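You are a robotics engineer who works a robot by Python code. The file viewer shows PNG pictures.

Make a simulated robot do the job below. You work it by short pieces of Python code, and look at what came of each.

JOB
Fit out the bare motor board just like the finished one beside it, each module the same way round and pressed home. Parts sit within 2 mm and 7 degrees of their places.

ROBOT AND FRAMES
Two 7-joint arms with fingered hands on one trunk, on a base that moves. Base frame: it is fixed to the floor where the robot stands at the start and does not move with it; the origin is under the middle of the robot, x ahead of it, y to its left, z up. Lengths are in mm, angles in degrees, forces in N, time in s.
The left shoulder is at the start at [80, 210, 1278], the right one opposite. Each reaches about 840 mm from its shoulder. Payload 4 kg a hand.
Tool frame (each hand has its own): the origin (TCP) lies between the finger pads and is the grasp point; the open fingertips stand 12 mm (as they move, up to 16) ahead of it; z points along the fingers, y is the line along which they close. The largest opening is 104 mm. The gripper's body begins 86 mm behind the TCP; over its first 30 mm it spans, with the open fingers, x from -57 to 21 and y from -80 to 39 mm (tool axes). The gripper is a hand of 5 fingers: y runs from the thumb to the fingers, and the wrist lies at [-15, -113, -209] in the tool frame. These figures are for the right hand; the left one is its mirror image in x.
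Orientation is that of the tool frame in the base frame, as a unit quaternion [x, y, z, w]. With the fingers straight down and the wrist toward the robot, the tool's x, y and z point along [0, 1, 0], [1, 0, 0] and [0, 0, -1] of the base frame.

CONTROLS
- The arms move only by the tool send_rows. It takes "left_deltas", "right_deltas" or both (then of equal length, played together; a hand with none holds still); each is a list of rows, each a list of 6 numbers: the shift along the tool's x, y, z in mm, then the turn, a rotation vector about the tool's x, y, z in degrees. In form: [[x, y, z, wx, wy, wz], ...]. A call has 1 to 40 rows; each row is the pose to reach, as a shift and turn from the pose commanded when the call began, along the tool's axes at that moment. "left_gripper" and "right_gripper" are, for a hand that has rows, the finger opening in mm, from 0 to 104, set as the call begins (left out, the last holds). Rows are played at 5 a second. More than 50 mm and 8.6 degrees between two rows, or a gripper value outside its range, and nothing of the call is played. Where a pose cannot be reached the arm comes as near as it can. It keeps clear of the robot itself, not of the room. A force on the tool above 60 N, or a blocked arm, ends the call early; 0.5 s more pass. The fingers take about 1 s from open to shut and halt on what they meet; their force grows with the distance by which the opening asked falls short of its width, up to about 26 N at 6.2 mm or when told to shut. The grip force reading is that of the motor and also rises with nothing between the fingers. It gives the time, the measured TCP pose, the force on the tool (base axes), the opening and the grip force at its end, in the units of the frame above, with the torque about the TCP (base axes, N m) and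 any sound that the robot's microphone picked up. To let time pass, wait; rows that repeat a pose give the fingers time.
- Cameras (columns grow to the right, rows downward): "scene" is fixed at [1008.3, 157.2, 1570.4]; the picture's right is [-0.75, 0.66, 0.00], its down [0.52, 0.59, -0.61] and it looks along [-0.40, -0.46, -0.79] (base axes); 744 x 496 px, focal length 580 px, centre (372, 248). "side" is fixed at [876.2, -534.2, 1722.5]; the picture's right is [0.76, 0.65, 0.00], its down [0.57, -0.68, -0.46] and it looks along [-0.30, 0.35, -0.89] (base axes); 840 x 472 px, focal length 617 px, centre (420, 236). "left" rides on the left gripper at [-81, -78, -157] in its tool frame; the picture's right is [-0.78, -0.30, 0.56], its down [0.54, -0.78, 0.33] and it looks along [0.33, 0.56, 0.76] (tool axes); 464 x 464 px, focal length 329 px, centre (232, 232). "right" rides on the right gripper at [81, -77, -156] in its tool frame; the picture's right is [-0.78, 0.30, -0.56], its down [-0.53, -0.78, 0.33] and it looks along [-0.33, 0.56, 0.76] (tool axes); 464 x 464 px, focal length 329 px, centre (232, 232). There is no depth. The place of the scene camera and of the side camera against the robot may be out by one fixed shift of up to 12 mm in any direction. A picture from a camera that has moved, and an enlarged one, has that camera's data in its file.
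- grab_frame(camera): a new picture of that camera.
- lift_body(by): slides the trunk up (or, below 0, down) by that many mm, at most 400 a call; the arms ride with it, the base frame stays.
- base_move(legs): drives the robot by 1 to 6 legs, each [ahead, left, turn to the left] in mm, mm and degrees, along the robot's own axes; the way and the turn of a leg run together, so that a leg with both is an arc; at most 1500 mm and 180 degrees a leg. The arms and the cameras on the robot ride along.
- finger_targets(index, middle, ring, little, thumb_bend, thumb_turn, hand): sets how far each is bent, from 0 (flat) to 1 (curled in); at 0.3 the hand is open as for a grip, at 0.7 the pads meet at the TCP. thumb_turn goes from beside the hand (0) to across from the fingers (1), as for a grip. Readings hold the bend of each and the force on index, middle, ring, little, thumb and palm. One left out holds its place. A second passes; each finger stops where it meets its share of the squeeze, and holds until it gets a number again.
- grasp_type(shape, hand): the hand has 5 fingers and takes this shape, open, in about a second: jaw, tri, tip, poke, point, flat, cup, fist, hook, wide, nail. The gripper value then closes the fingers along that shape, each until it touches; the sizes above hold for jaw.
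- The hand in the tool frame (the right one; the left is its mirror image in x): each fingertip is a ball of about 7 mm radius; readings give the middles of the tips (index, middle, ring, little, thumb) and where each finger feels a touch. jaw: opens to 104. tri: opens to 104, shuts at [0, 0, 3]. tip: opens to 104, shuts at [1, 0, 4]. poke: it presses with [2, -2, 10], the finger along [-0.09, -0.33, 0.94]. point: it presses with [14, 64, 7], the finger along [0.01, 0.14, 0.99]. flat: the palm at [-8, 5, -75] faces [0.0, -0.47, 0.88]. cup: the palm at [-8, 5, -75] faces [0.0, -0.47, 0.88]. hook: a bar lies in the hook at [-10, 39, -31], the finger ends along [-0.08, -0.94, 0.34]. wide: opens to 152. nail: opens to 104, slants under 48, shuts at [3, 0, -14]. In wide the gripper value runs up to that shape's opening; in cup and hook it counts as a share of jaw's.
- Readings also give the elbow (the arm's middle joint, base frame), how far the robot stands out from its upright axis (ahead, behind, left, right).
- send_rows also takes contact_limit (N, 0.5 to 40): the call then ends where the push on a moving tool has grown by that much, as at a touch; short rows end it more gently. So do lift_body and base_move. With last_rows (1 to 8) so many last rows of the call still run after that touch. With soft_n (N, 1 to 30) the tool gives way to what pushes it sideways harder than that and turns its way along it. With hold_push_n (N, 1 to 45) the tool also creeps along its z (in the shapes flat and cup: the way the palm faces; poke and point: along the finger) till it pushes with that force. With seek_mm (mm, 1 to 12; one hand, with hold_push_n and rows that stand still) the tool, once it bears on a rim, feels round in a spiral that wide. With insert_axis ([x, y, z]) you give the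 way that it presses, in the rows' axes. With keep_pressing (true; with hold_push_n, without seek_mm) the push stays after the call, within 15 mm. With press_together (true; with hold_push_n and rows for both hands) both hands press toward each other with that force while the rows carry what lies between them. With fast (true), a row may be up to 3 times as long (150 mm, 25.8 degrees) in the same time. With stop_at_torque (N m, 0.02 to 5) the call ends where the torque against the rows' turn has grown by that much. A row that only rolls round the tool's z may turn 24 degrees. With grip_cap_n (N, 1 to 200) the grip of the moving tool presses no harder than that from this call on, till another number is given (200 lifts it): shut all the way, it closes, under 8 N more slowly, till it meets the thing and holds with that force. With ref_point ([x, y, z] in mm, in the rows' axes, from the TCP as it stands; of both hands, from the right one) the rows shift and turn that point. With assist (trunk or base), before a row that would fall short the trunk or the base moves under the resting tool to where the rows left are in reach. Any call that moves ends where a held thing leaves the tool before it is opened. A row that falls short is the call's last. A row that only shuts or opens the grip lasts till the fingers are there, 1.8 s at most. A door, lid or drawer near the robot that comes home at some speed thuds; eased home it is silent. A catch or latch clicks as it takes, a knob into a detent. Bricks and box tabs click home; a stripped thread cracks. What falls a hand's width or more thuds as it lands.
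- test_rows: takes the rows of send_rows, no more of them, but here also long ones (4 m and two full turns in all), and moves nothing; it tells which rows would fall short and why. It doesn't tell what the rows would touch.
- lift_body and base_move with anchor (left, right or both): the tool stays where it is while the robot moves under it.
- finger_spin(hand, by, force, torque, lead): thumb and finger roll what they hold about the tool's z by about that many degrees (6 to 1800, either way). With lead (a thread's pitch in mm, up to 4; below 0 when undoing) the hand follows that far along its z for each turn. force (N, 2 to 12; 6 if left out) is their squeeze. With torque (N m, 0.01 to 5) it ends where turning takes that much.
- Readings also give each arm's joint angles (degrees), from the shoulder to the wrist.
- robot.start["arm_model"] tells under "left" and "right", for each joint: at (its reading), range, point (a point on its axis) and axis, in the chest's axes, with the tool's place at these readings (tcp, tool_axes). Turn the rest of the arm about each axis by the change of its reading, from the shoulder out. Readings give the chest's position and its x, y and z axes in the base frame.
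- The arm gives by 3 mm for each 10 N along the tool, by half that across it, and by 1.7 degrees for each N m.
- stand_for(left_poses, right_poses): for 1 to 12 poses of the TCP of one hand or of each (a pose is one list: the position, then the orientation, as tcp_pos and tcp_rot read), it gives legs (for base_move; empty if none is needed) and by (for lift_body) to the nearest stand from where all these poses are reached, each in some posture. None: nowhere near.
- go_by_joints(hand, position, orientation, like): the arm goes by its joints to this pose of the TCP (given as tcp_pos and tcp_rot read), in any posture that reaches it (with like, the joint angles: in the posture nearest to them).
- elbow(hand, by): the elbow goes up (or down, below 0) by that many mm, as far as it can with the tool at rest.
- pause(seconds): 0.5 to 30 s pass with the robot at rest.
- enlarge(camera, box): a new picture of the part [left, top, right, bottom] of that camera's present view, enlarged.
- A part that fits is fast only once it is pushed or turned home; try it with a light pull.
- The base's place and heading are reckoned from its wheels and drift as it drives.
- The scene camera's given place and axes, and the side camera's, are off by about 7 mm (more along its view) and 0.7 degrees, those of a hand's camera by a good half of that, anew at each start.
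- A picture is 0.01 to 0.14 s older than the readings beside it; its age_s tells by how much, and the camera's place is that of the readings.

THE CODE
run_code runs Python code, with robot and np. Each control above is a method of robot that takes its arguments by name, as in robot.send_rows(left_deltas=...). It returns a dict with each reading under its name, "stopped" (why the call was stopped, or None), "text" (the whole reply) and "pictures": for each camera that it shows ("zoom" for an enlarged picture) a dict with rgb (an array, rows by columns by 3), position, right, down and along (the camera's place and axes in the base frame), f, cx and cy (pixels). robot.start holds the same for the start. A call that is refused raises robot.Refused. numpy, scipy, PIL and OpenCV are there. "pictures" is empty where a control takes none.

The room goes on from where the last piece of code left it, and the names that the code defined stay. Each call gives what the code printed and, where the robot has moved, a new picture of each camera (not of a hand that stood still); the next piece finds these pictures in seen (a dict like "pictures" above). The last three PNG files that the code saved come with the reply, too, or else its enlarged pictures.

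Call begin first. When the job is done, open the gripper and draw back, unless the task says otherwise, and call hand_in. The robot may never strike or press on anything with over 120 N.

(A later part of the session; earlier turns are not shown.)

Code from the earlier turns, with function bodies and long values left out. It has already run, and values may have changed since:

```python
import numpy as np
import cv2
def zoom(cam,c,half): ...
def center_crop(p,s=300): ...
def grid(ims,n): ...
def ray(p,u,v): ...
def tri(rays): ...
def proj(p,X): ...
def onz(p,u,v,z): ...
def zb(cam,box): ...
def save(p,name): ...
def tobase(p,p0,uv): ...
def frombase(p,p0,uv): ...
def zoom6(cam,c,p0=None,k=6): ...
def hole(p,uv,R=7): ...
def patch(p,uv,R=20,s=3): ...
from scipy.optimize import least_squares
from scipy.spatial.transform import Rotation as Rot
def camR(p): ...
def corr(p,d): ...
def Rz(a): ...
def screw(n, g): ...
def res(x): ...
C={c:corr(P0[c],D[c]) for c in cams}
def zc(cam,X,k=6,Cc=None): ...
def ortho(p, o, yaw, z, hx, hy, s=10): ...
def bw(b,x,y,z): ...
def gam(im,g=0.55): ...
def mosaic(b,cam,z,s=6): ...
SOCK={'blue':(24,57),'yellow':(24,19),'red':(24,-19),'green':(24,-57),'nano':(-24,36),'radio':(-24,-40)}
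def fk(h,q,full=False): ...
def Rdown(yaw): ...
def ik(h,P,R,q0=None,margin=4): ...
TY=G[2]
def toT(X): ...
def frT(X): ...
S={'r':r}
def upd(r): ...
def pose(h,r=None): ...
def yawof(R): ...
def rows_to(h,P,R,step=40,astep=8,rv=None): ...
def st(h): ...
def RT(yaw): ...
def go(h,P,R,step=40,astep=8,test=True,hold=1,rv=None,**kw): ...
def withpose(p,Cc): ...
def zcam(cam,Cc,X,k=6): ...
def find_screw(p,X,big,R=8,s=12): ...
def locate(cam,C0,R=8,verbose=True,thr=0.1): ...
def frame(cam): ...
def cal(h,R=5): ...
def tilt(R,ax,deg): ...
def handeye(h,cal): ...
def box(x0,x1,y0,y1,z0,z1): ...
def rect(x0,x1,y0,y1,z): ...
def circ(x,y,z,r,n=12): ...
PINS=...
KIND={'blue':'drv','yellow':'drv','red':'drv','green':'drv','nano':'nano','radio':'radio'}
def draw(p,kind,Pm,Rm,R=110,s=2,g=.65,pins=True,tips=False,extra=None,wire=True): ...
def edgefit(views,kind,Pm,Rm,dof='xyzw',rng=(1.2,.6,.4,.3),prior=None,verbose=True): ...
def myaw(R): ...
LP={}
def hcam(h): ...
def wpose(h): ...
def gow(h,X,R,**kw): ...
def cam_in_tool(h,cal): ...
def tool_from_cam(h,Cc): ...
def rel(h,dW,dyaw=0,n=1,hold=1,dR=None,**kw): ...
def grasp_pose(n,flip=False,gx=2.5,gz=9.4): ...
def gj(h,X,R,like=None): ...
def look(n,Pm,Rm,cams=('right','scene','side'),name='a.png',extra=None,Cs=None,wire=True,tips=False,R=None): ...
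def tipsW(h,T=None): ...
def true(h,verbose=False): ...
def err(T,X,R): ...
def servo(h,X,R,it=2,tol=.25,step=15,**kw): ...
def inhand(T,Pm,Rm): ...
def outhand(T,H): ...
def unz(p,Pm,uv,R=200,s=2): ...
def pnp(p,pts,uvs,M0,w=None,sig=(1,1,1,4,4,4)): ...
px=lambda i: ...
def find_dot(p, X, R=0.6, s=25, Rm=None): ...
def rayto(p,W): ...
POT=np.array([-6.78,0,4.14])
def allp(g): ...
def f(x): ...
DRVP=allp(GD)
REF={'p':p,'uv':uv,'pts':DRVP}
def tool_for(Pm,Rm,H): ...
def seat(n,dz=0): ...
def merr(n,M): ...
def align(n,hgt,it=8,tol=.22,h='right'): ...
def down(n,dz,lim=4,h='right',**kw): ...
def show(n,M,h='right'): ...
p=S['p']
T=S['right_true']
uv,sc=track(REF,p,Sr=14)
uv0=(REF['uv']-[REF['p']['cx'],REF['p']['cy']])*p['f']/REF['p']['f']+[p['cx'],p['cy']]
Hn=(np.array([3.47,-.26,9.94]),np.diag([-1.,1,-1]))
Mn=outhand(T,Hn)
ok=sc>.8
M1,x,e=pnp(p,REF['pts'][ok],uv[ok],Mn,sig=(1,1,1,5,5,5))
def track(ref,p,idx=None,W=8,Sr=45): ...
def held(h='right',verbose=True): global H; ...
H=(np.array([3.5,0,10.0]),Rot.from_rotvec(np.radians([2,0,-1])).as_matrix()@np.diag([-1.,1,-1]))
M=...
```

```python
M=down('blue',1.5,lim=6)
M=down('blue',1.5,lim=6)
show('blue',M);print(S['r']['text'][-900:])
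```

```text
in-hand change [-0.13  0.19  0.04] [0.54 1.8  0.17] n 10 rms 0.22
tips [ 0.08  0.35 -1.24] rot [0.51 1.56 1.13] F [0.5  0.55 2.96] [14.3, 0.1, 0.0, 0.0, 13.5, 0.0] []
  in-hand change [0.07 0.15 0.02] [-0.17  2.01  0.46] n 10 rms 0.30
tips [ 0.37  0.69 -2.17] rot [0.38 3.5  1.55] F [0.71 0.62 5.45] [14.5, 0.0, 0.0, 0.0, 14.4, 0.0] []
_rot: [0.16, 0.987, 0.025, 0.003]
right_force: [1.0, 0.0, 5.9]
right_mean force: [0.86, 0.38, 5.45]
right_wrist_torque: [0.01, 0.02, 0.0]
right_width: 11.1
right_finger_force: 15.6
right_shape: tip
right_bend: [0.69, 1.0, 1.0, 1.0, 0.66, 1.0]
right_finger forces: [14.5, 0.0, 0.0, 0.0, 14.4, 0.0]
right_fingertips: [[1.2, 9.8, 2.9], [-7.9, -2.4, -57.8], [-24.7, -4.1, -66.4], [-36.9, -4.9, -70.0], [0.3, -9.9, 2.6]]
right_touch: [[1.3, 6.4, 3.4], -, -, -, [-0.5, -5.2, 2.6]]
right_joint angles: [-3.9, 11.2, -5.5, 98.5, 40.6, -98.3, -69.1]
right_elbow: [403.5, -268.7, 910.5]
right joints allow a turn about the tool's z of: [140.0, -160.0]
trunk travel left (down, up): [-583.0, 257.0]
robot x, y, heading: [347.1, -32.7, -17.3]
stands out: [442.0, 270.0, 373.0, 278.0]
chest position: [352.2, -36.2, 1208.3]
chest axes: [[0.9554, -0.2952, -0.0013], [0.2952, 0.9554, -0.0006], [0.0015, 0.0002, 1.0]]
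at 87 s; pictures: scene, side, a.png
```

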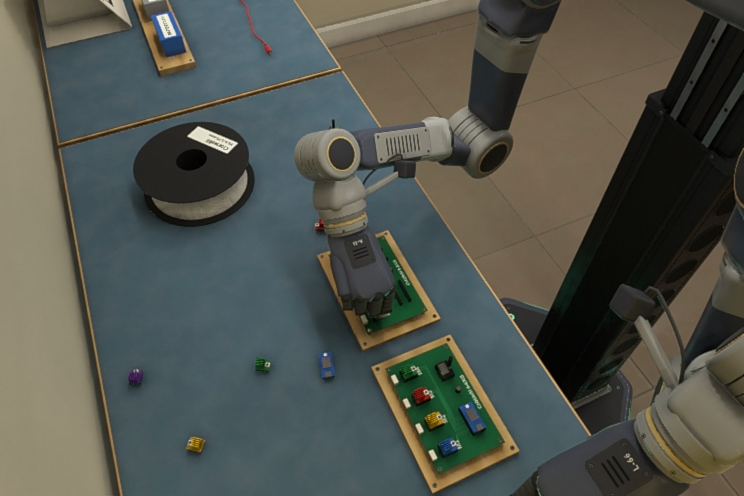

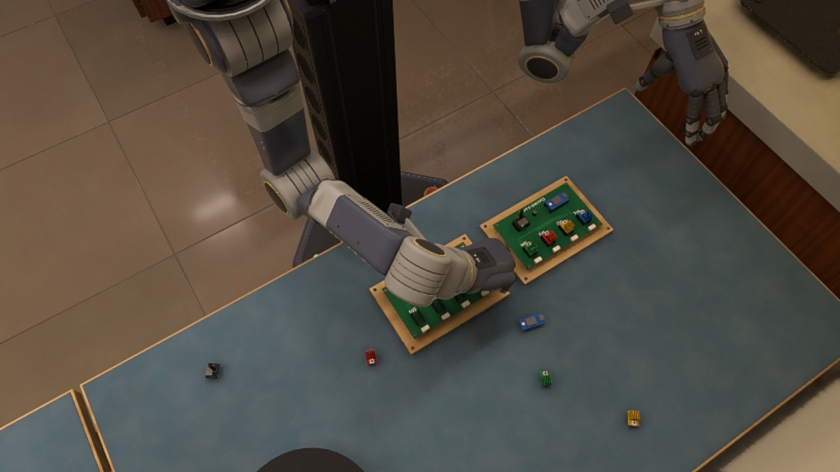

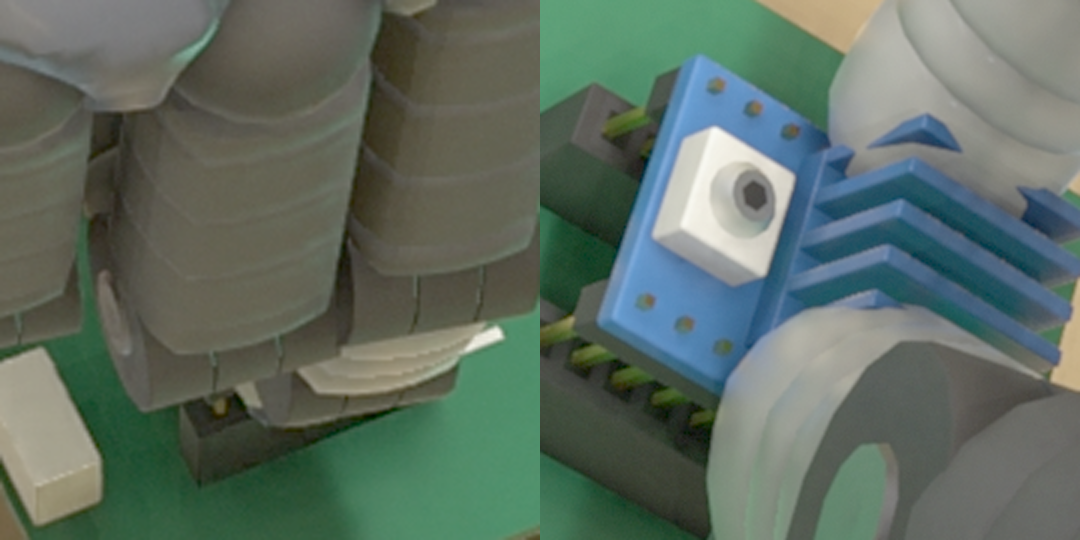

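```python
def insock(n,h='right'):
    global H
    T=true(h);M=outhand(T,H);p=zcam(h,S[h+'_cam'],M[0]);S['p']=p
    REF['guess']=proj(p,M[0]+REF['pts']@M[1].T)
    idx=REF['idx'];uv,sc=track(REF,p,idx,Sr=11);ok=sc>.65
    if ok.sum()<5: print('  track lost',sc);return M
    pts=REF['pts'][idx][ok];uv=uv[ok];c=bw('B',*SOCK[n],805.5)
    ap=lambda x:(M[0]+x[:3],Rot.from_rotvec(np.radians(x[3:])).as_matrix()@M[1])
    def f(x):
        P_,R_=ap(x);t=P_+R_@np.array([0,0,-9])-c
        return np.r_[(proj(p,P_+pts@R_.T)-uv).ravel()/.4,t[:2]/.2,x/[2,2,2,5,5,5]]
    s=least_squares(f,np.zeros(6),loss='soft_l1');M1=ap(s.x);H=inhand(T,*M1);d,w=merr(n,M1);r=S['r']
    print('tips',d,'rot',w,'rms %.2f'%(s.fun[:-8].std()*.4),'tool',toT(T[0]-c),'H',H[0],'F',toT(r.get(h+'_mean force',r[h+'_force'])),[l for l in r['text'].split('\n') if 'sound' in l or 'click' in l])
    return M1
def push(n,d,lim=8,h='right',**kw):
    rel(h,frT(d),n=max(1,int(round(np.linalg.norm(d)/.7))),hold=3,contact_limit=lim,**kw);return insock(n,h)
M=insock('blue')
M=push('blue',[-1,0,0])
M=push('blue',[0,0,-1.5])
show('blue',M)
```

```text
tips [ 0.02  0.22 -1.4 ] rot [0.23 3.52 1.4 ] rms 0.44 tool [ 4.39 -0.32 17.7 ] H [ 3.73 -0.    9.09] F [0.71 0.62 5.45] []
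tips [-0.06  0.2  -1.52] rot [-0.33  1.53  1.5 ] rms 0.35 tool [ 3.73 -0.13 17.69] H [ 3.5  -0.11  9.18] F [ 0.83 -0.14  5.83] []
tips [-0.03  0.24 -1.82] rot [-0.23  1.56  1.35] rms 0.35 tool [ 3.72 -0.03 17.15] H [ 3.46 -0.18  8.94] F [ 0.82 -0.62  7.17] []
at 89 s; pictures: scene, side, a.png
```

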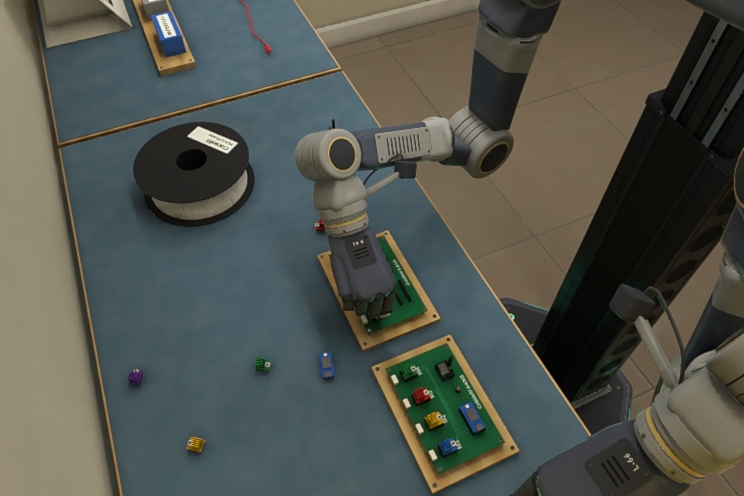

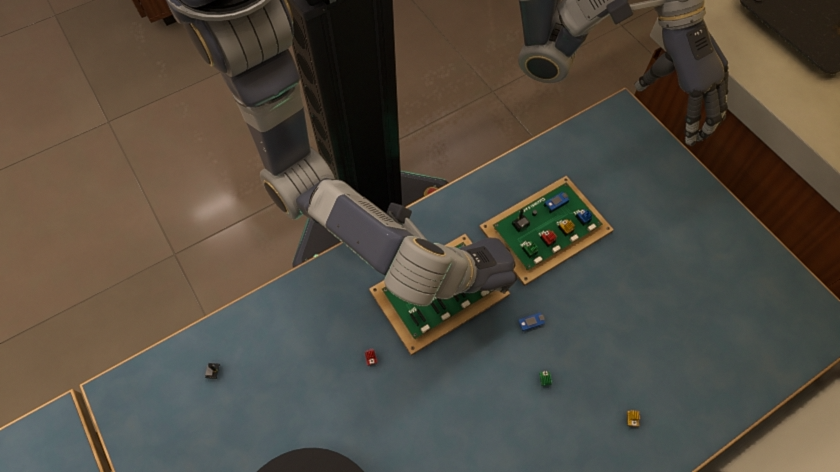

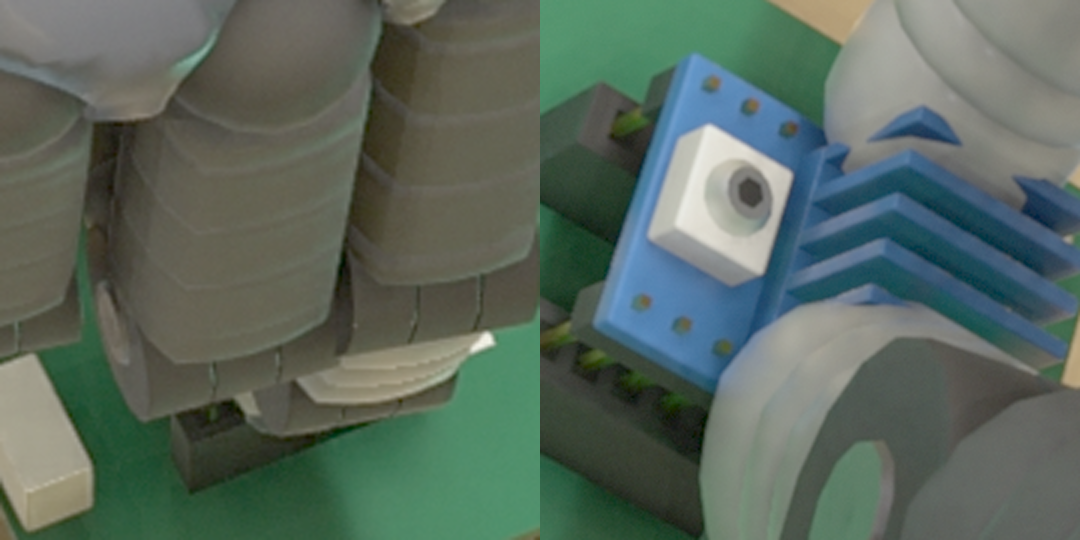

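```python
M=push('blue',[-.5,0,-2])
M=push('blue',[0,0,-2])
M=push('blue',[0,0,-2])
print(S['r']['right_finger forces'],S['r']['right_touch'])
show('blue',M)
```

```text
tips [-0.05  0.21 -2.39] rot [1.03 3.39 0.86] rms 0.28 tool [ 4.1  -0.33 16.27] H [ 3.55 -0.13  8.63] F [ 2.52 -0.48  8.11] []
tips [-0.02  0.28 -2.97] rot [0.59 4.85 0.32] rms 0.48 tool [ 4.61 -0.04 15.42] H [ 3.78 -0.27  8.37] F [ 3.26 -1.24 10.58] []
tips [ 0.06  0.32 -3.48] rot [ 1.57  5.44 -0.11] rms 0.51 tool [ 4.64 -0.36 14.48] H [ 3.65 -0.08  7.96] F [ 4.31  0.21 12.25] []
[16.1, 0.1, 0.1, 0.1, 15.4, 0.1] [[1.0, 6.2, 3.0], None, None, None, [-0.3, -6.0, 1.4]]
at 93 s; pictures: scene, side, a.png
```

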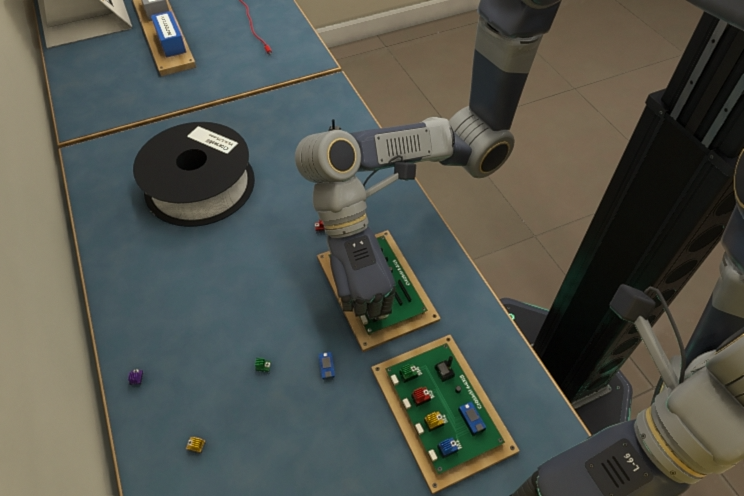

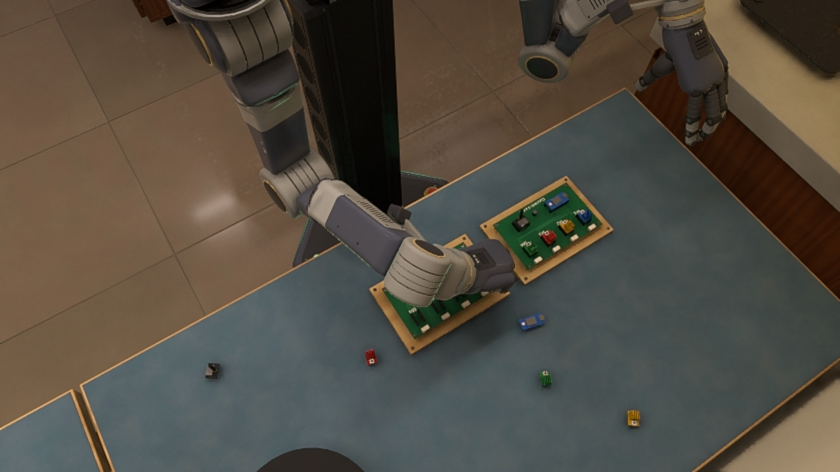

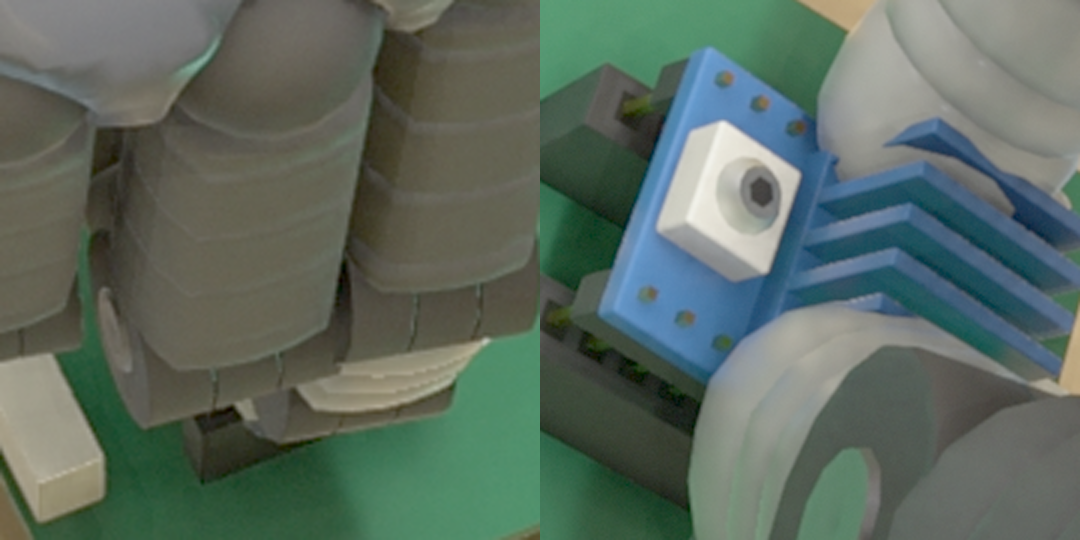

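```python
M=push('blue',[-2.5,0,0])
M=push('blue',[0,0,-1.5])
rel('right',frT([.8,0,4.0]),n=4,hold=3);M=insock('blue')
rel('right',[0,0,0],hold=4,right_gripper=22);M=insock('blue');Mb=M
rel('right',[0,0,40],n=4,hold=1)
T=true('right')
V=look('blue',*Mb,Cs={'right':S['right_cam']})
```

```text
tips [ 0.04  0.16 -3.71] rot [ 1.26 -2.26 -0.02] rms 0.42 tool [ 2.49 -0.28 14.52] H [ 2.88 -0.25  8.18] F [ 4.54 -0.5  11.9 ] []
tips [-0.02  0.12 -5.41] rot [ 0.38 -3.85  0.44] rms 0.37 tool [ 1.87 -0.15 12.81] H [ 2.59 -0.27  8.18] F [ 4.84  0.34 12.31] []
tips [-0.02  0.08 -5.43] rot [ 0.29 -3.74  0.4 ] rms 0.39 tool [ 2.03 -0.23 13.26] H [ 2.71 -0.22  8.66] F [4.26 1.39 7.32] []
tips [-0.03  0.07 -5.57] rot [-0.08 -2.81  0.16] rms 0.15 tool [ 2.23 -0.21 13.79] H [ 2.75 -0.21  9.33] F [0.56 0.08 0.48] []
at 102 s; pictures: scene, right, side, a.png
```

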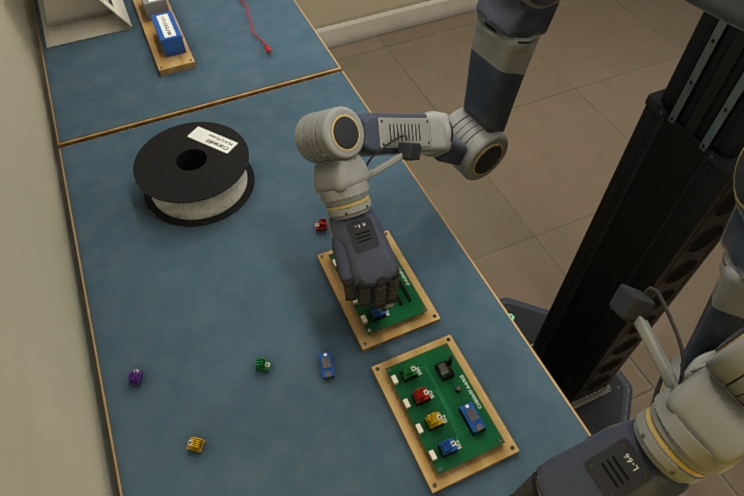

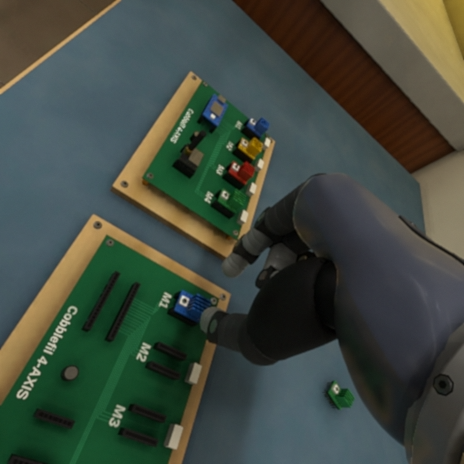

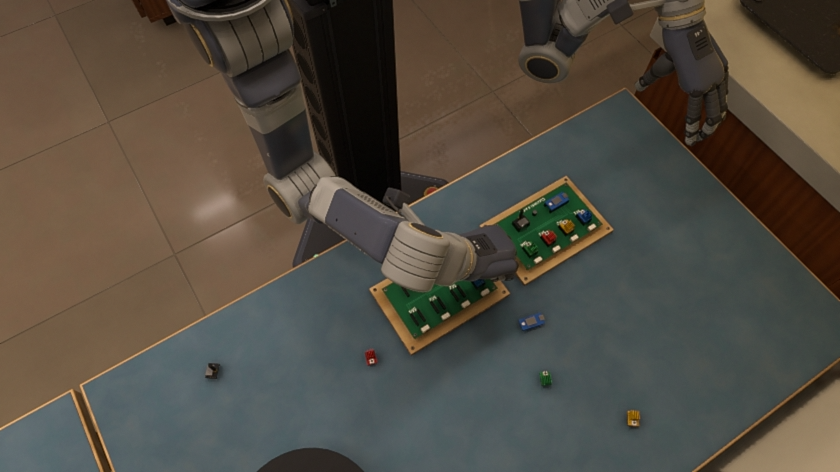

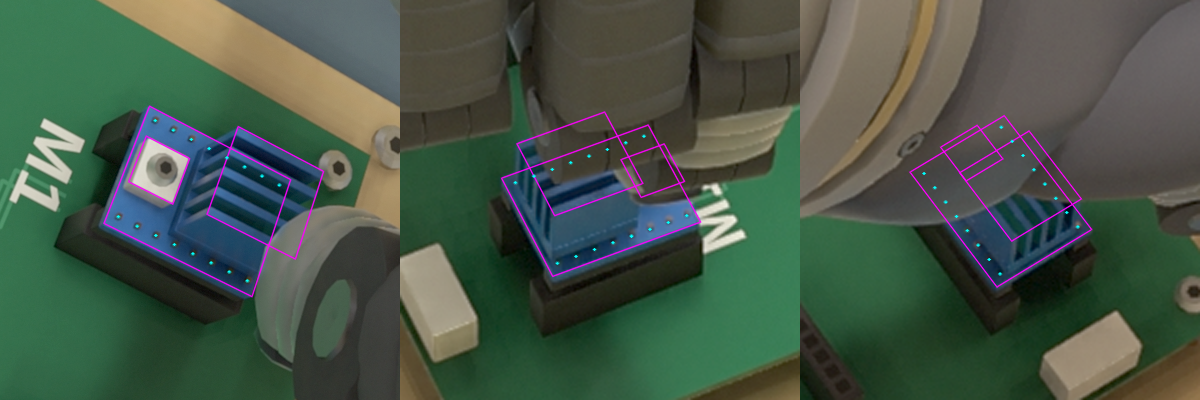

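```python
upd(robot.grasp_type(shape='poke',hand='right'));r=upd(robot.pause(seconds=1));print(r['right_fingertips'],r['right_bend'],r['right_width'])
tip=np.array(r['right_fingertips'][0])
R=RT(90);top=bw('B',SOCK['blue'][0]+2.5,SOCK['blue'][1],809.6+10.8)
X=top+[0,0,7+6]-R@tip
servo('right',X,R,it=2)
V=look('blue',*Mb,Cs={'right':S['right_cam']},extra=[tipsW('right',S['right_true'])[0]])
```

```text
[[2.0, 0.1, 3.2], [-9.0, -4.5, -47.2], [-24.8, -6.9, -55.2], [-36.5, -8.8, -61.3], [6.0, -2.5, -41.3]] [0.71, 0.93, 0.95, 0.96, 1.0, 1.0] 0.0
  err T [  4.17   0.54 -19.88] [-2.79 -0.03  1.12] screws 10
  err T [ 0.77 -0.4   0.  ] [ 0.01 -0.33 -0.14] screws 9
  err T [-0.15  0.46  0.16] [ 0.25  0.06 -0.14] screws 9
at 106 s; pictures: scene, right, side, a.png
```

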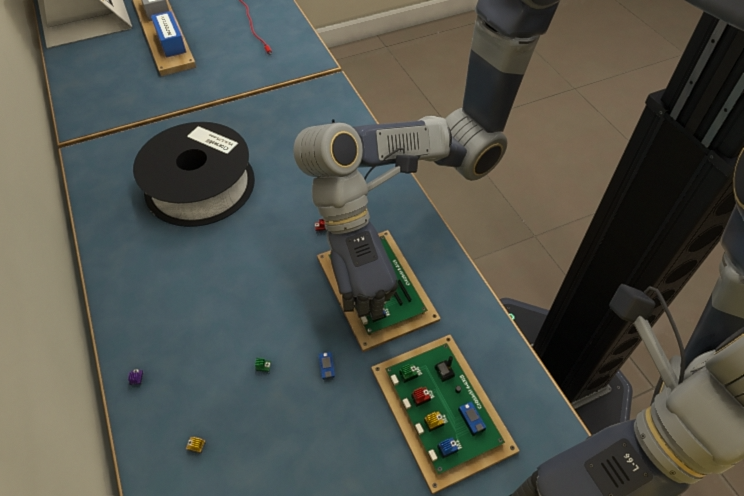

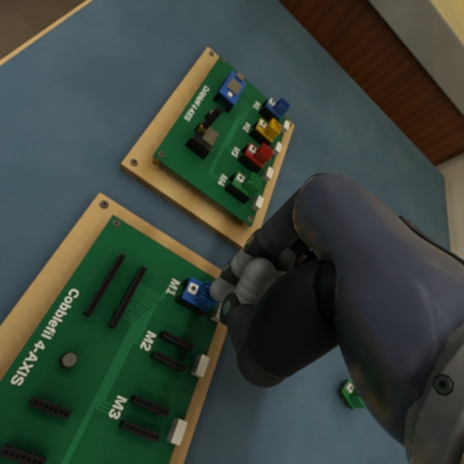

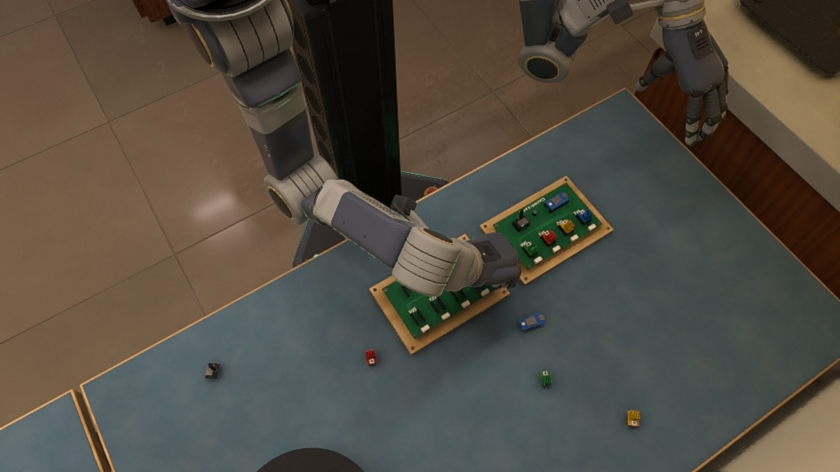

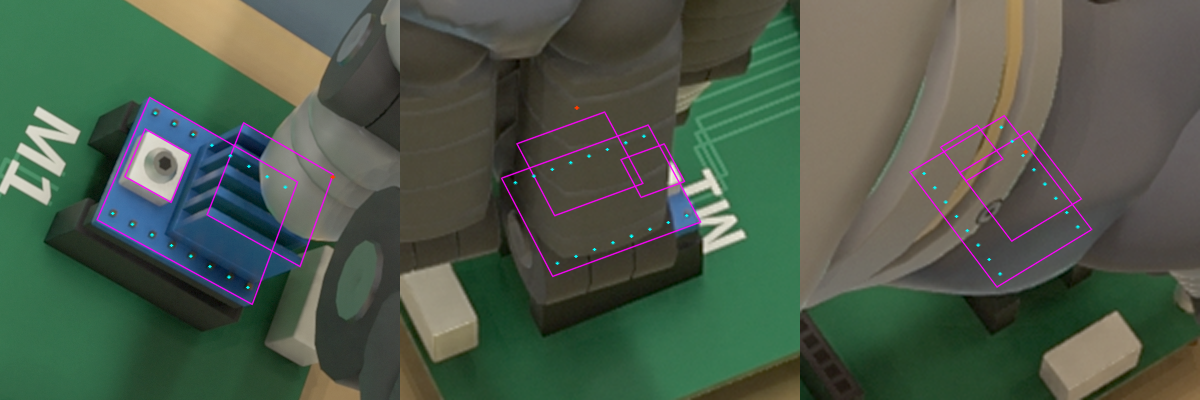

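```python
H=inhand(S['right_true'],*Mb)
def step_press(n,d,lim,Mprev):
    global H
    rel('right',frT(d),n=max(1,int(round(np.linalg.norm(d)/.8))),hold=3,contact_limit=lim)
    H=inhand(true('right'),*Mprev);M=insock(n);print('   tip',S['r']['right_fingertips'][0],S['r']['right_touch'][0] if 'right_touch' in S['r'] else None);return M
REF['idx']=[0,1,2,3,4,5,6,16]
M=step_press('blue',[0,0,-8],4,Mb)
for i in range(4):
    M=step_press('blue',[0,0,-2.5],8,M)
    if S['r']['right_force'][2]>19: break
show('blue',M)
```

```text
STOPPED: stopped in row 8 (right hand): the force on the tool changed by as much as was asked; the commanded pose now lies on the row's line, as far along as the tool got
tips [-0.17  0.08 -5.71] rot [-0.22 -0.59  0.18] rms 0.15 tool [ 5.98  0.28 26.96] H [ 6.28 -0.06 22.61] F [ 0.62 -0.64  1.9 ] []
   tip [2.0, 0.1, 3.2] [5.0, 2.7, 10.5]
tips [-0.16  0.09 -5.76] rot [-0.49 -0.37  0.14] rms 0.15 tool [ 5.69  0.12 26.9 ] H [ 5.98  0.11 22.59] F [0.55 0.44 5.81] []
   tip [1.6, 1.0, 2.6] [4.7, 3.2, 10.5]
tips [-0.04  0.04 -6.23] rot [-2.19 -0.07 -0.22] rms 0.13 tool [ 5.66 -2.31 23.35] H [ 5.74  2.84 19.51] F [ 0.16 -2.41  2.39] []
   tip [3.0, -5.9, 1.1] [5.2, -3.6, 7.7]
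tips [-0.05  0.01 -6.41] rot [-3.41  0.81 -0.32] rms 0.14 tool [ 5.91 -3.43 23.15] H [ 5.81  4.17 19.5 ] F [-1.75 -6.9   9.49] []
   tip [3.5, -2.5, -0.6] [6.1, -1.0, 7.6]
tips [ 0.02  0.06 -6.57] rot [-1.55 -0.23 -0.55] rms 0.19 tool [ 5.81 -1.43 20.91] H [ 5.88  1.84 17.41] F [ 0.96 -2.75  8.  ] []
   tip [3.5, -6.8, 0.3] [6.5, -3.7, 5.7]
at 115 s; pictures: scene, right, side, a.png
```

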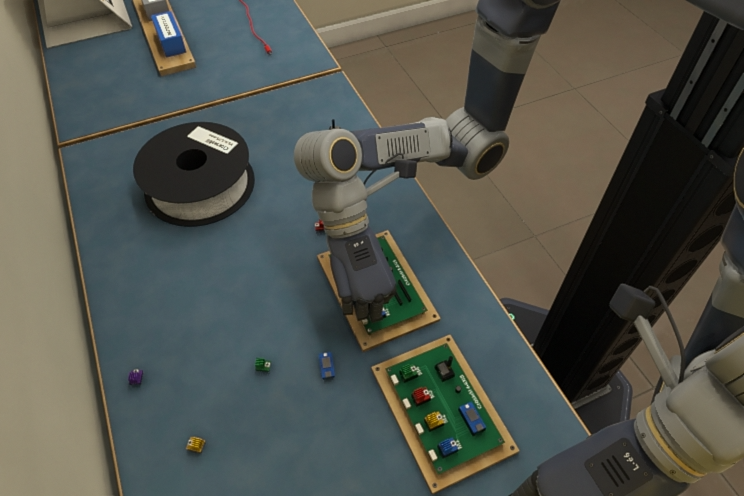

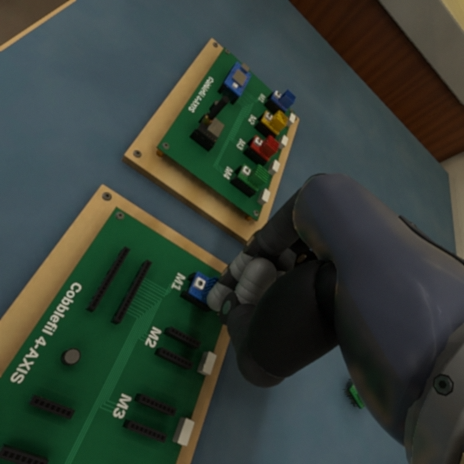

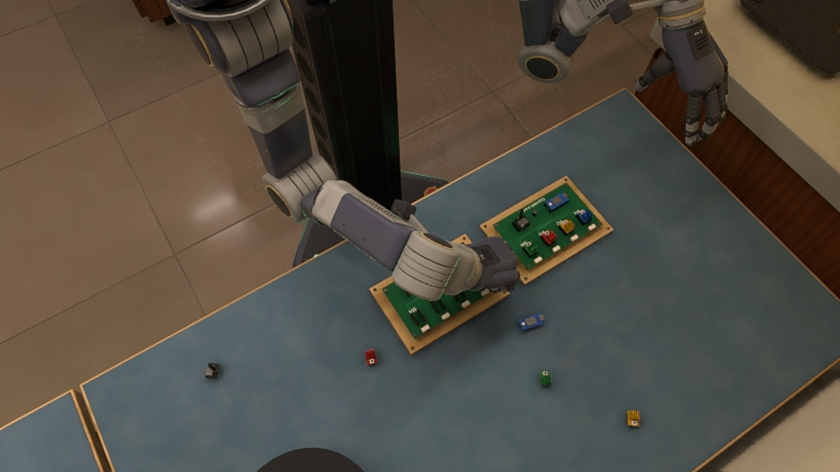

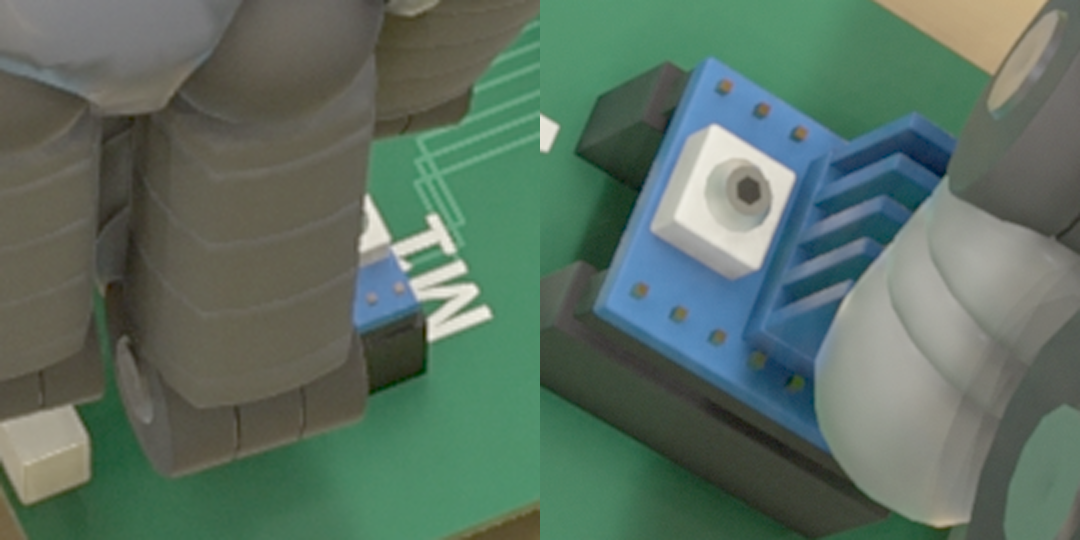

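```python
rel('right',[0,0,14],n=5,hold=2);rel('right',[0,0,50],n=2)
upd(robot.grasp_type(shape='tip',hand='right'))
gow('right',frT([760,-110,930]),RT(60),right_gripper=26)
def measure(n,b='B',cams=('scene','side'),Cs=None):
    X=bw(b,*SOCK[n],809.6);qs=[zcam(c,(Cs or {}).get(c) or C[c],X) for c in cams]
    M=edgefit(qs,KIND[n],X,Rz(TY),dof='xyzuvw',rng=(.8,.5,.3,.3),verbose=False)
    s='%s %s: edges d %s rot %s'%(b,n,toT(M[0]-X),toT(np.degrees(Rot.from_matrix(M[1]@Rz(TY).T).as_rotvec())))
    if KIND[n]=='drv':
        Xp=M[0]+M[1]@POT;Y,e=tri([rayto(q,find_screw(q,Xp,False,R=2)[0]) for q in qs]);s+=' pot %s (%.2f)'%(toT(Y-X)-POT,e[0])
    print(s);return M,qs
M,qs=measure('blue');Mf,qf=measure('blue','F')
save(grid([draw(q,'drv',*M,R=75,s=3,wire=False,g=.5) for q in qs]+[draw(q,'drv',*Mf,R=75,s=3,wire=False,g=.5) for q in qf],2),'a.png')
```

```text
B blue: edges d [ 0.01  0.24 -0.31] rot [-0.92  1.65 -0.34] pot [-0.1   0.33 -0.29] (0.01)
F blue: edges d [ 0.19  0.27 -0.08] rot [1.52 1.81 0.87] pot [0.02 0.07 0.01] (0.02)
at 120 s; pictures: scene, right, side, a.png
```

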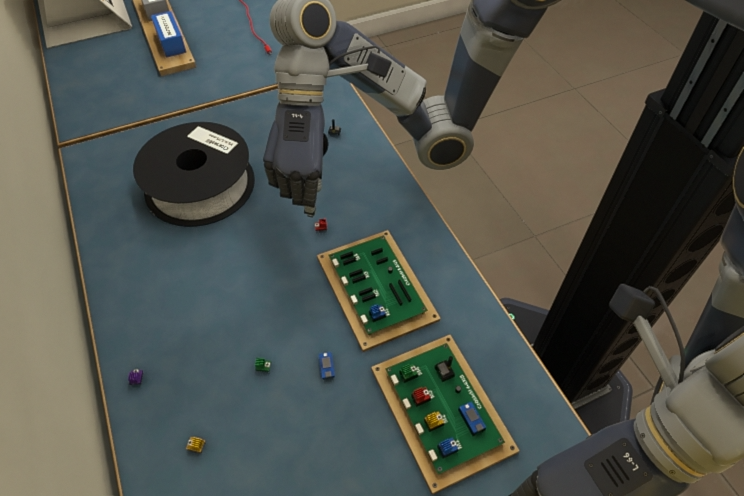

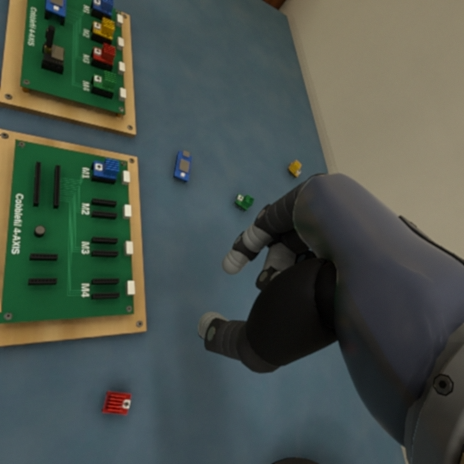

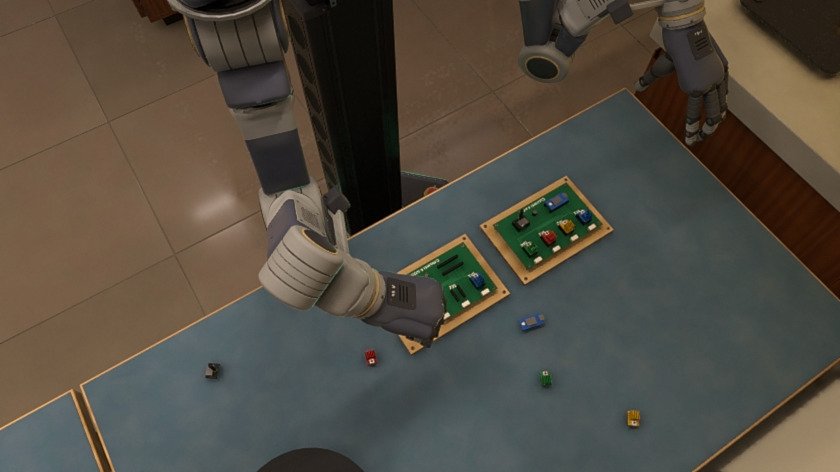

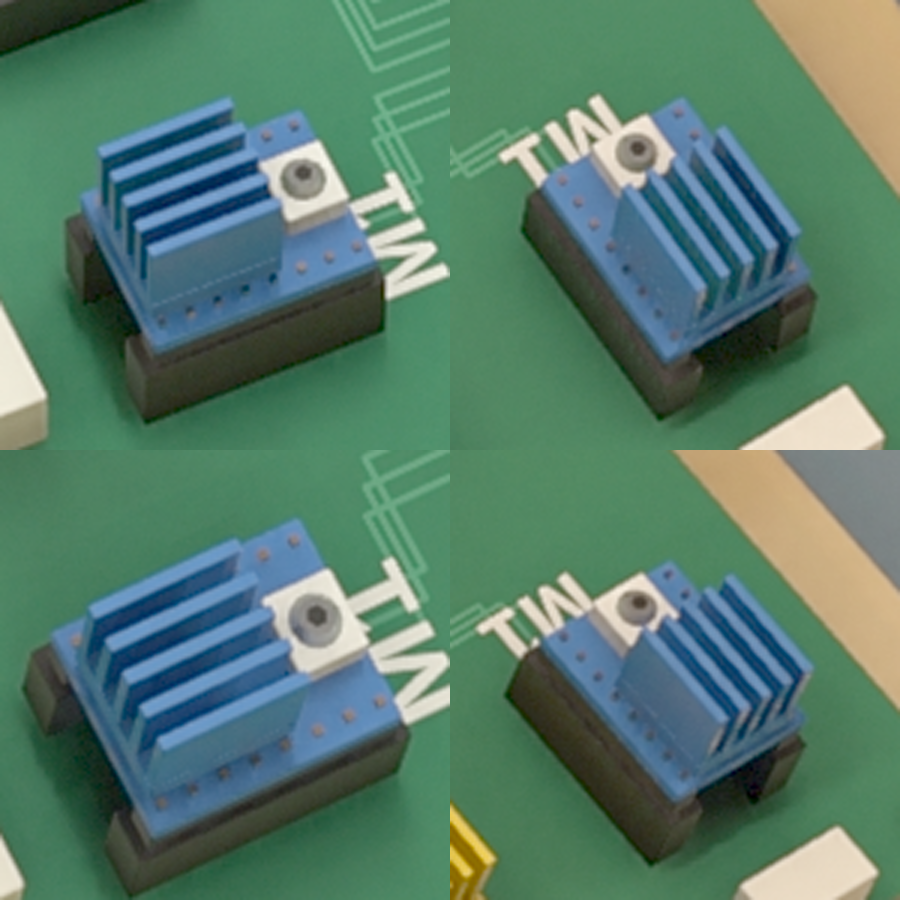

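```python
REFB=dict(REF);REFB.pop('guess',None)
def approach(n,Pg,Rg,op=26,high=110):
    gow('right',Pg+[0,0,high],Rg,right_gripper=op);gow('right',Pg+[0,0,28],Rg);st('right')
    servo('right',Pg+[0,0,20],Rg,it=1)
    return look(n,*LP[n],extra=tipsW('right',S['right_true']),Cs={'right':S['right_cam']},cams=('right','scene'))
def fine(X,R,it=5,tol=.4,h='right'):
    for i in range(it+1):
        T=true(h);d,w=err(T,X,R);print('  err',toT(d),toT(w),S[h+'_n'])
        if i==it or np.linalg.norm(d)<tol*1.3: break
        rel(h,d*(.7 if np.linalg.norm(d)<1.5 else 1),dR=w*(np.linalg.norm(w)>.6),hold=3)
    return T
Pg,Rg=grasp_pose('green',gx=1.2)
V=approach('green',Pg,Rg)
```

```text
right T [905.2   36.31 827.9 ] yaw 60.9 z [  -0.2     0.02 -100.  ] F [0.9, -0.5, 0.1] w 23.1 0.1 q [-1.5, 34.8, -12.0, 68.8, 34.1, -77.6, -47.8] elb [ 580.41 -139.19  952.1 ] chest z 1209.0
few screws []
  (by readings)
  err T [ 0.42 -0.47 -7.73] [ 0.15 -0.14 -0.07] screws 0
few screws []
  (by readings)
  err T [-0.42 -0.07 -0.61] [ 0.1  -0.17  0.02] screws 0
at 123 s; pictures: scene, right, side, a.png
```

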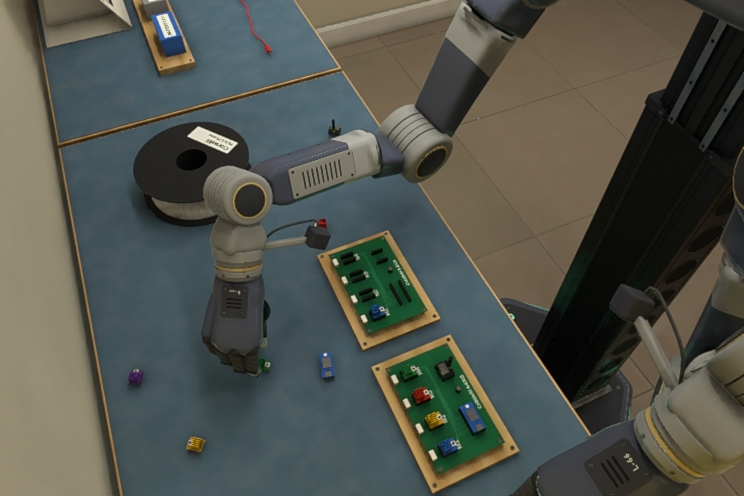

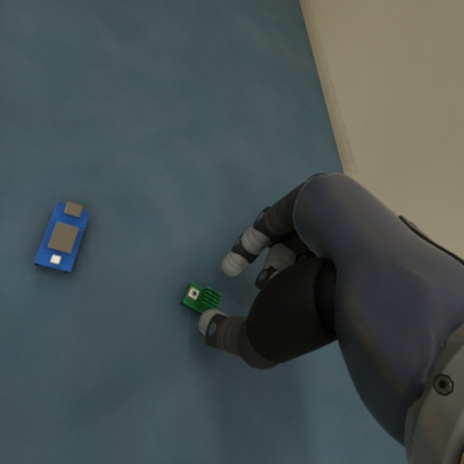

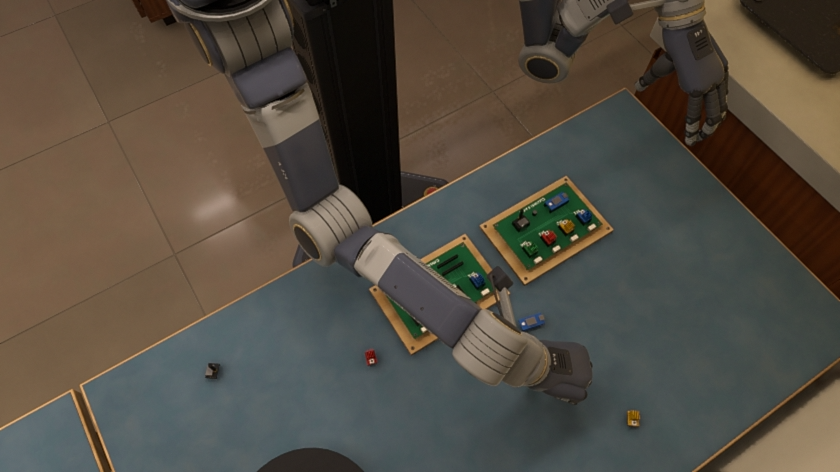

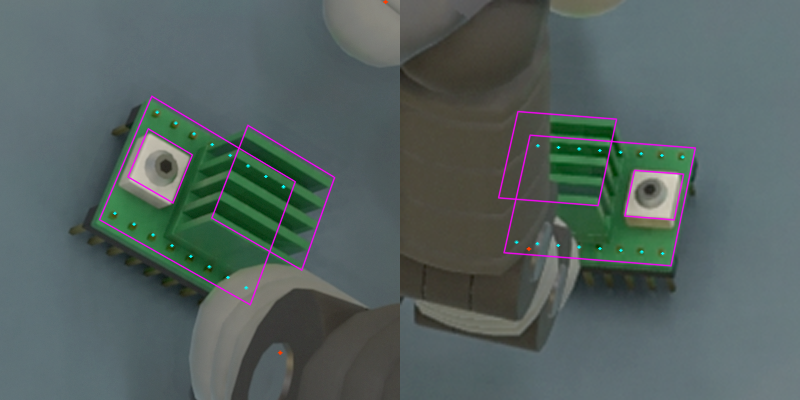

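```python
DOTI={'drv':[0,1,2,8,9,10]}
def detect(p,n,M):
    """world->pixel observations of trimmer hex and pin heads near their predicted places"""
    pts=[];uv=[];sh=np.zeros(3)
    if KIND[n]=='drv':
        X=M[0]+M[1]@POT;W,sc,_=find_screw(p,X,False,R=3)
        if sc>.2: sh=W-X;pts.append(POT);uv.append(proj(p,W))
    for i in DOTI[KIND[n]]:
        a=np.array([*PINS[KIND[n]][i],.35]);W=find_dot(p,M[0]+M[1]@a+sh);W=find_dot(p,W)
        pts.append(a);uv.append(proj(p,W))
    return np.array(pts),np.array(uv)
def rpnp(p,pts,uv,M,sig,thr=1.2,nmin=4):
    fit=lambda k:pnp(p,pts[k],uv[k],M,sig=sig);k=np.ones(len(pts),bool)
    while True:
        M1,x,e=fit(k)
        if np.linalg.norm(e,axis=1).max()<thr or k.sum()<=nmin: break
        c=[(np.abs(fit(k&(np.arange(len(k))!=i))[2]).mean(),i) for i in np.where(k)[0]];k[min(c)[1]]=False
    return M1,x,e,k
def true_mod(n,h='right'):
    T=true(h)
    if S[h+'_n']>=5: return T
    M=LP[n];p=zcam(h,S[h+'_cam'],M[0]);pts,uv=detect(p,n,M)
    M1,x,e,k=rpnp(p,pts,uv,M,(.7,.7,.7,.3,.3,.5));print('  by module: shift',toT(x[:3]),x[3:],k.sum(),'%.2f'%e.std())
    T=(T[0]-x[:3],T[1]);Cc=dict(S[h+'_cam']);Cc['position']=Cc['position']-x[:3];S[h+'_cam']=Cc;S[h+'_true']=T
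    return T
_locate=locate
def locate(cam,C0,R=8,verbose=True,thr=0.1):
    import io,contextlib
    if verbose: return _locate(cam,C0,R,verbose,thr)
    with contextlib.redirect_stdout(io.StringIO()): return _locate(cam,C0,R,verbose,thr)
def fine(n,X,R,it=4,tol=.5,h='right'):
    for i in range(it+1):
        T=true_mod(n,h);d,w=err(T,X,R);print('  err',toT(d),toT(w),S[h+'_n'])
        if i==it or np.linalg.norm(d)<tol: break
        rel(h,d*(.7 if np.linalg.norm(d)<1.5 else 1),dR=w*(np.linalg.norm(w)>.6),hold=3,n=int(np.ceil(np.linalg.norm(d)/5)),contact_limit=3)
    return T
T=fine('green',Pg,Rg)
V=look('green',*LP['green'],extra=tipsW('right',S['right_true']),Cs={'right':S['right_cam']},cams=('right','scene'))
```

```text
(by readings)
  by module: shift [-0.1  -0.19 -0.35] [-0.05 -0.08  0.05] 7 0.16
  err [ -0.52  -0.26 -20.96] [ 0.1  -0.17  0.02] 0
  (by readings)
  by module: shift [ 0.19 -0.5  -0.25] [-0.05 -0.13  0.08] 7 0.21
  err [-1.07  0.3   0.54] [ 0.06 -0.12  0.  ] 0
  (by readings)
  by module: shift [ 0.2  -0.49 -0.29] [-0.02 -0.12  0.06] 7 0.23
  err [-1.11  0.32  0.27] [ 0.06 -0.11  0.  ] 0
  (by readings)
  by module: shift [ 0.51  0.66 -0.05] [-0.02 -0.07 -0.  ] 7 0.27
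  err [ 0.14 -0.11  0.28] [ 0.09 -0.14  0.04] 0
at 127 s; pictures: scene, right, side, a.png
```

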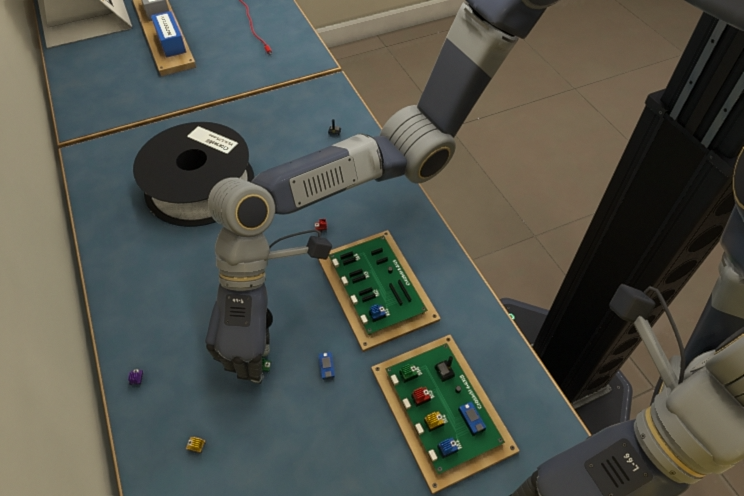

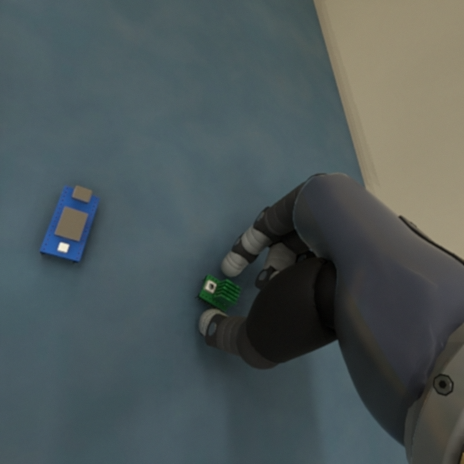

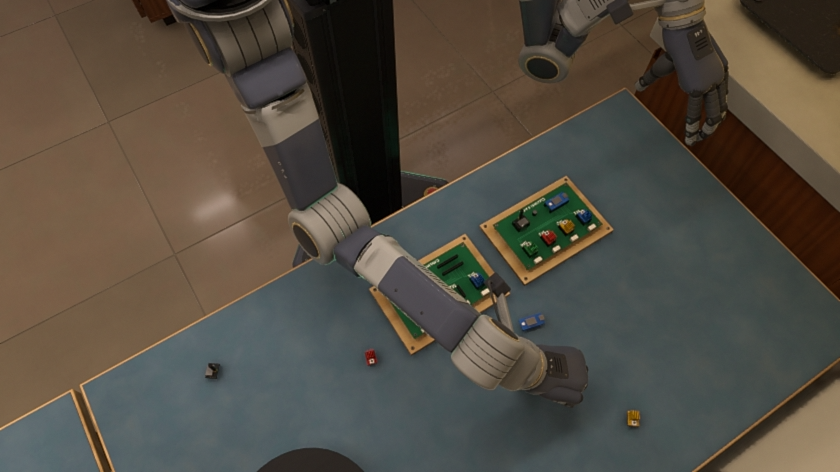

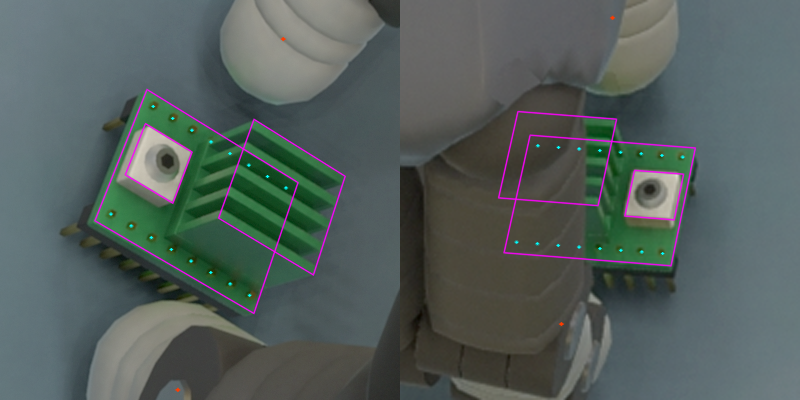

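```python
def make_ref(n,h='right'):
    global REF,H
    M=LP[n];p=zcam(h,S[h+'_cam'],M[0])
    pts=DRVP
    REF={'p':p,'pts':pts,'uv':proj(p,M[0]+pts@M[1].T),'idx':[0,1,2,3,4,5,6,14,15,16]}
    H=inhand(S[h+'_true'],*M);print('H',H[0])
def close_lift(n,pre=16,cap=18,h='right'):
    rel(h,[0,0,0],hold=3,right_gripper=pre)
    r=rel(h,[0,0,0],hold=5,right_gripper=0,grip_cap_n=7);print(r[h+'_finger forces'],r.get(h+'_touch'))
    r=rel(h,[0,0,0],hold=4,right_gripper=0,grip_cap_n=cap);print(r[h+'_finger forces'],r.get(h+'_touch'))
    rel(h,[0,0,16],n=4);r=rel(h,[0,0,45],n=2,hold=2);print(r[h+'_finger forces'],r.get(h+'_touch'))
    for i in range(2): M=held(h)
    print('H',H[0],np.degrees(Rot.from_matrix(H[1]@np.diag([-1.,1,-1])).as_rotvec()))
    save(draw(S['p'],KIND[n],*M,R=180,s=2,tips=True,g=.55),'a.png');return M
make_ref('green');M=close_lift('green')
```

```text
H [ 1.61 -0.01  9.12]
[5.8, 0.1, 0.1, 0.1, 6.0, 0.0] [[1.2, 4.8, 4.4], None, None, None, [0.5, -5.6, 2.6]]
[16.4, 0.0, 0.1, 0.0, 16.5, 0.1] [[1.7, 6.4, 2.8], None, None, None, [1.2, -4.8, 1.8]]
[16.3, 0.0, 0.0, 0.1, 16.1, 0.1] [[2.3, 5.9, 4.3], None, None, None, [1.4, -5.8, 1.7]]
  (by readings)
  in-hand change [ 0.19 -0.87  0.28] [-7.33 -4.22 -6.42] n 5 rms 1.59
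  poor fit, not kept
  (by readings)
  in-hand change [ 0.19 -0.88  0.28] [-7.34 -4.27 -6.43] n 5 rms 1.60
  poor fit, not kept
H [ 1.61 -0.01  9.12] [-0.15 -0.08 -0.04]
at 134 s; pictures: scene, right, side, a.png
```

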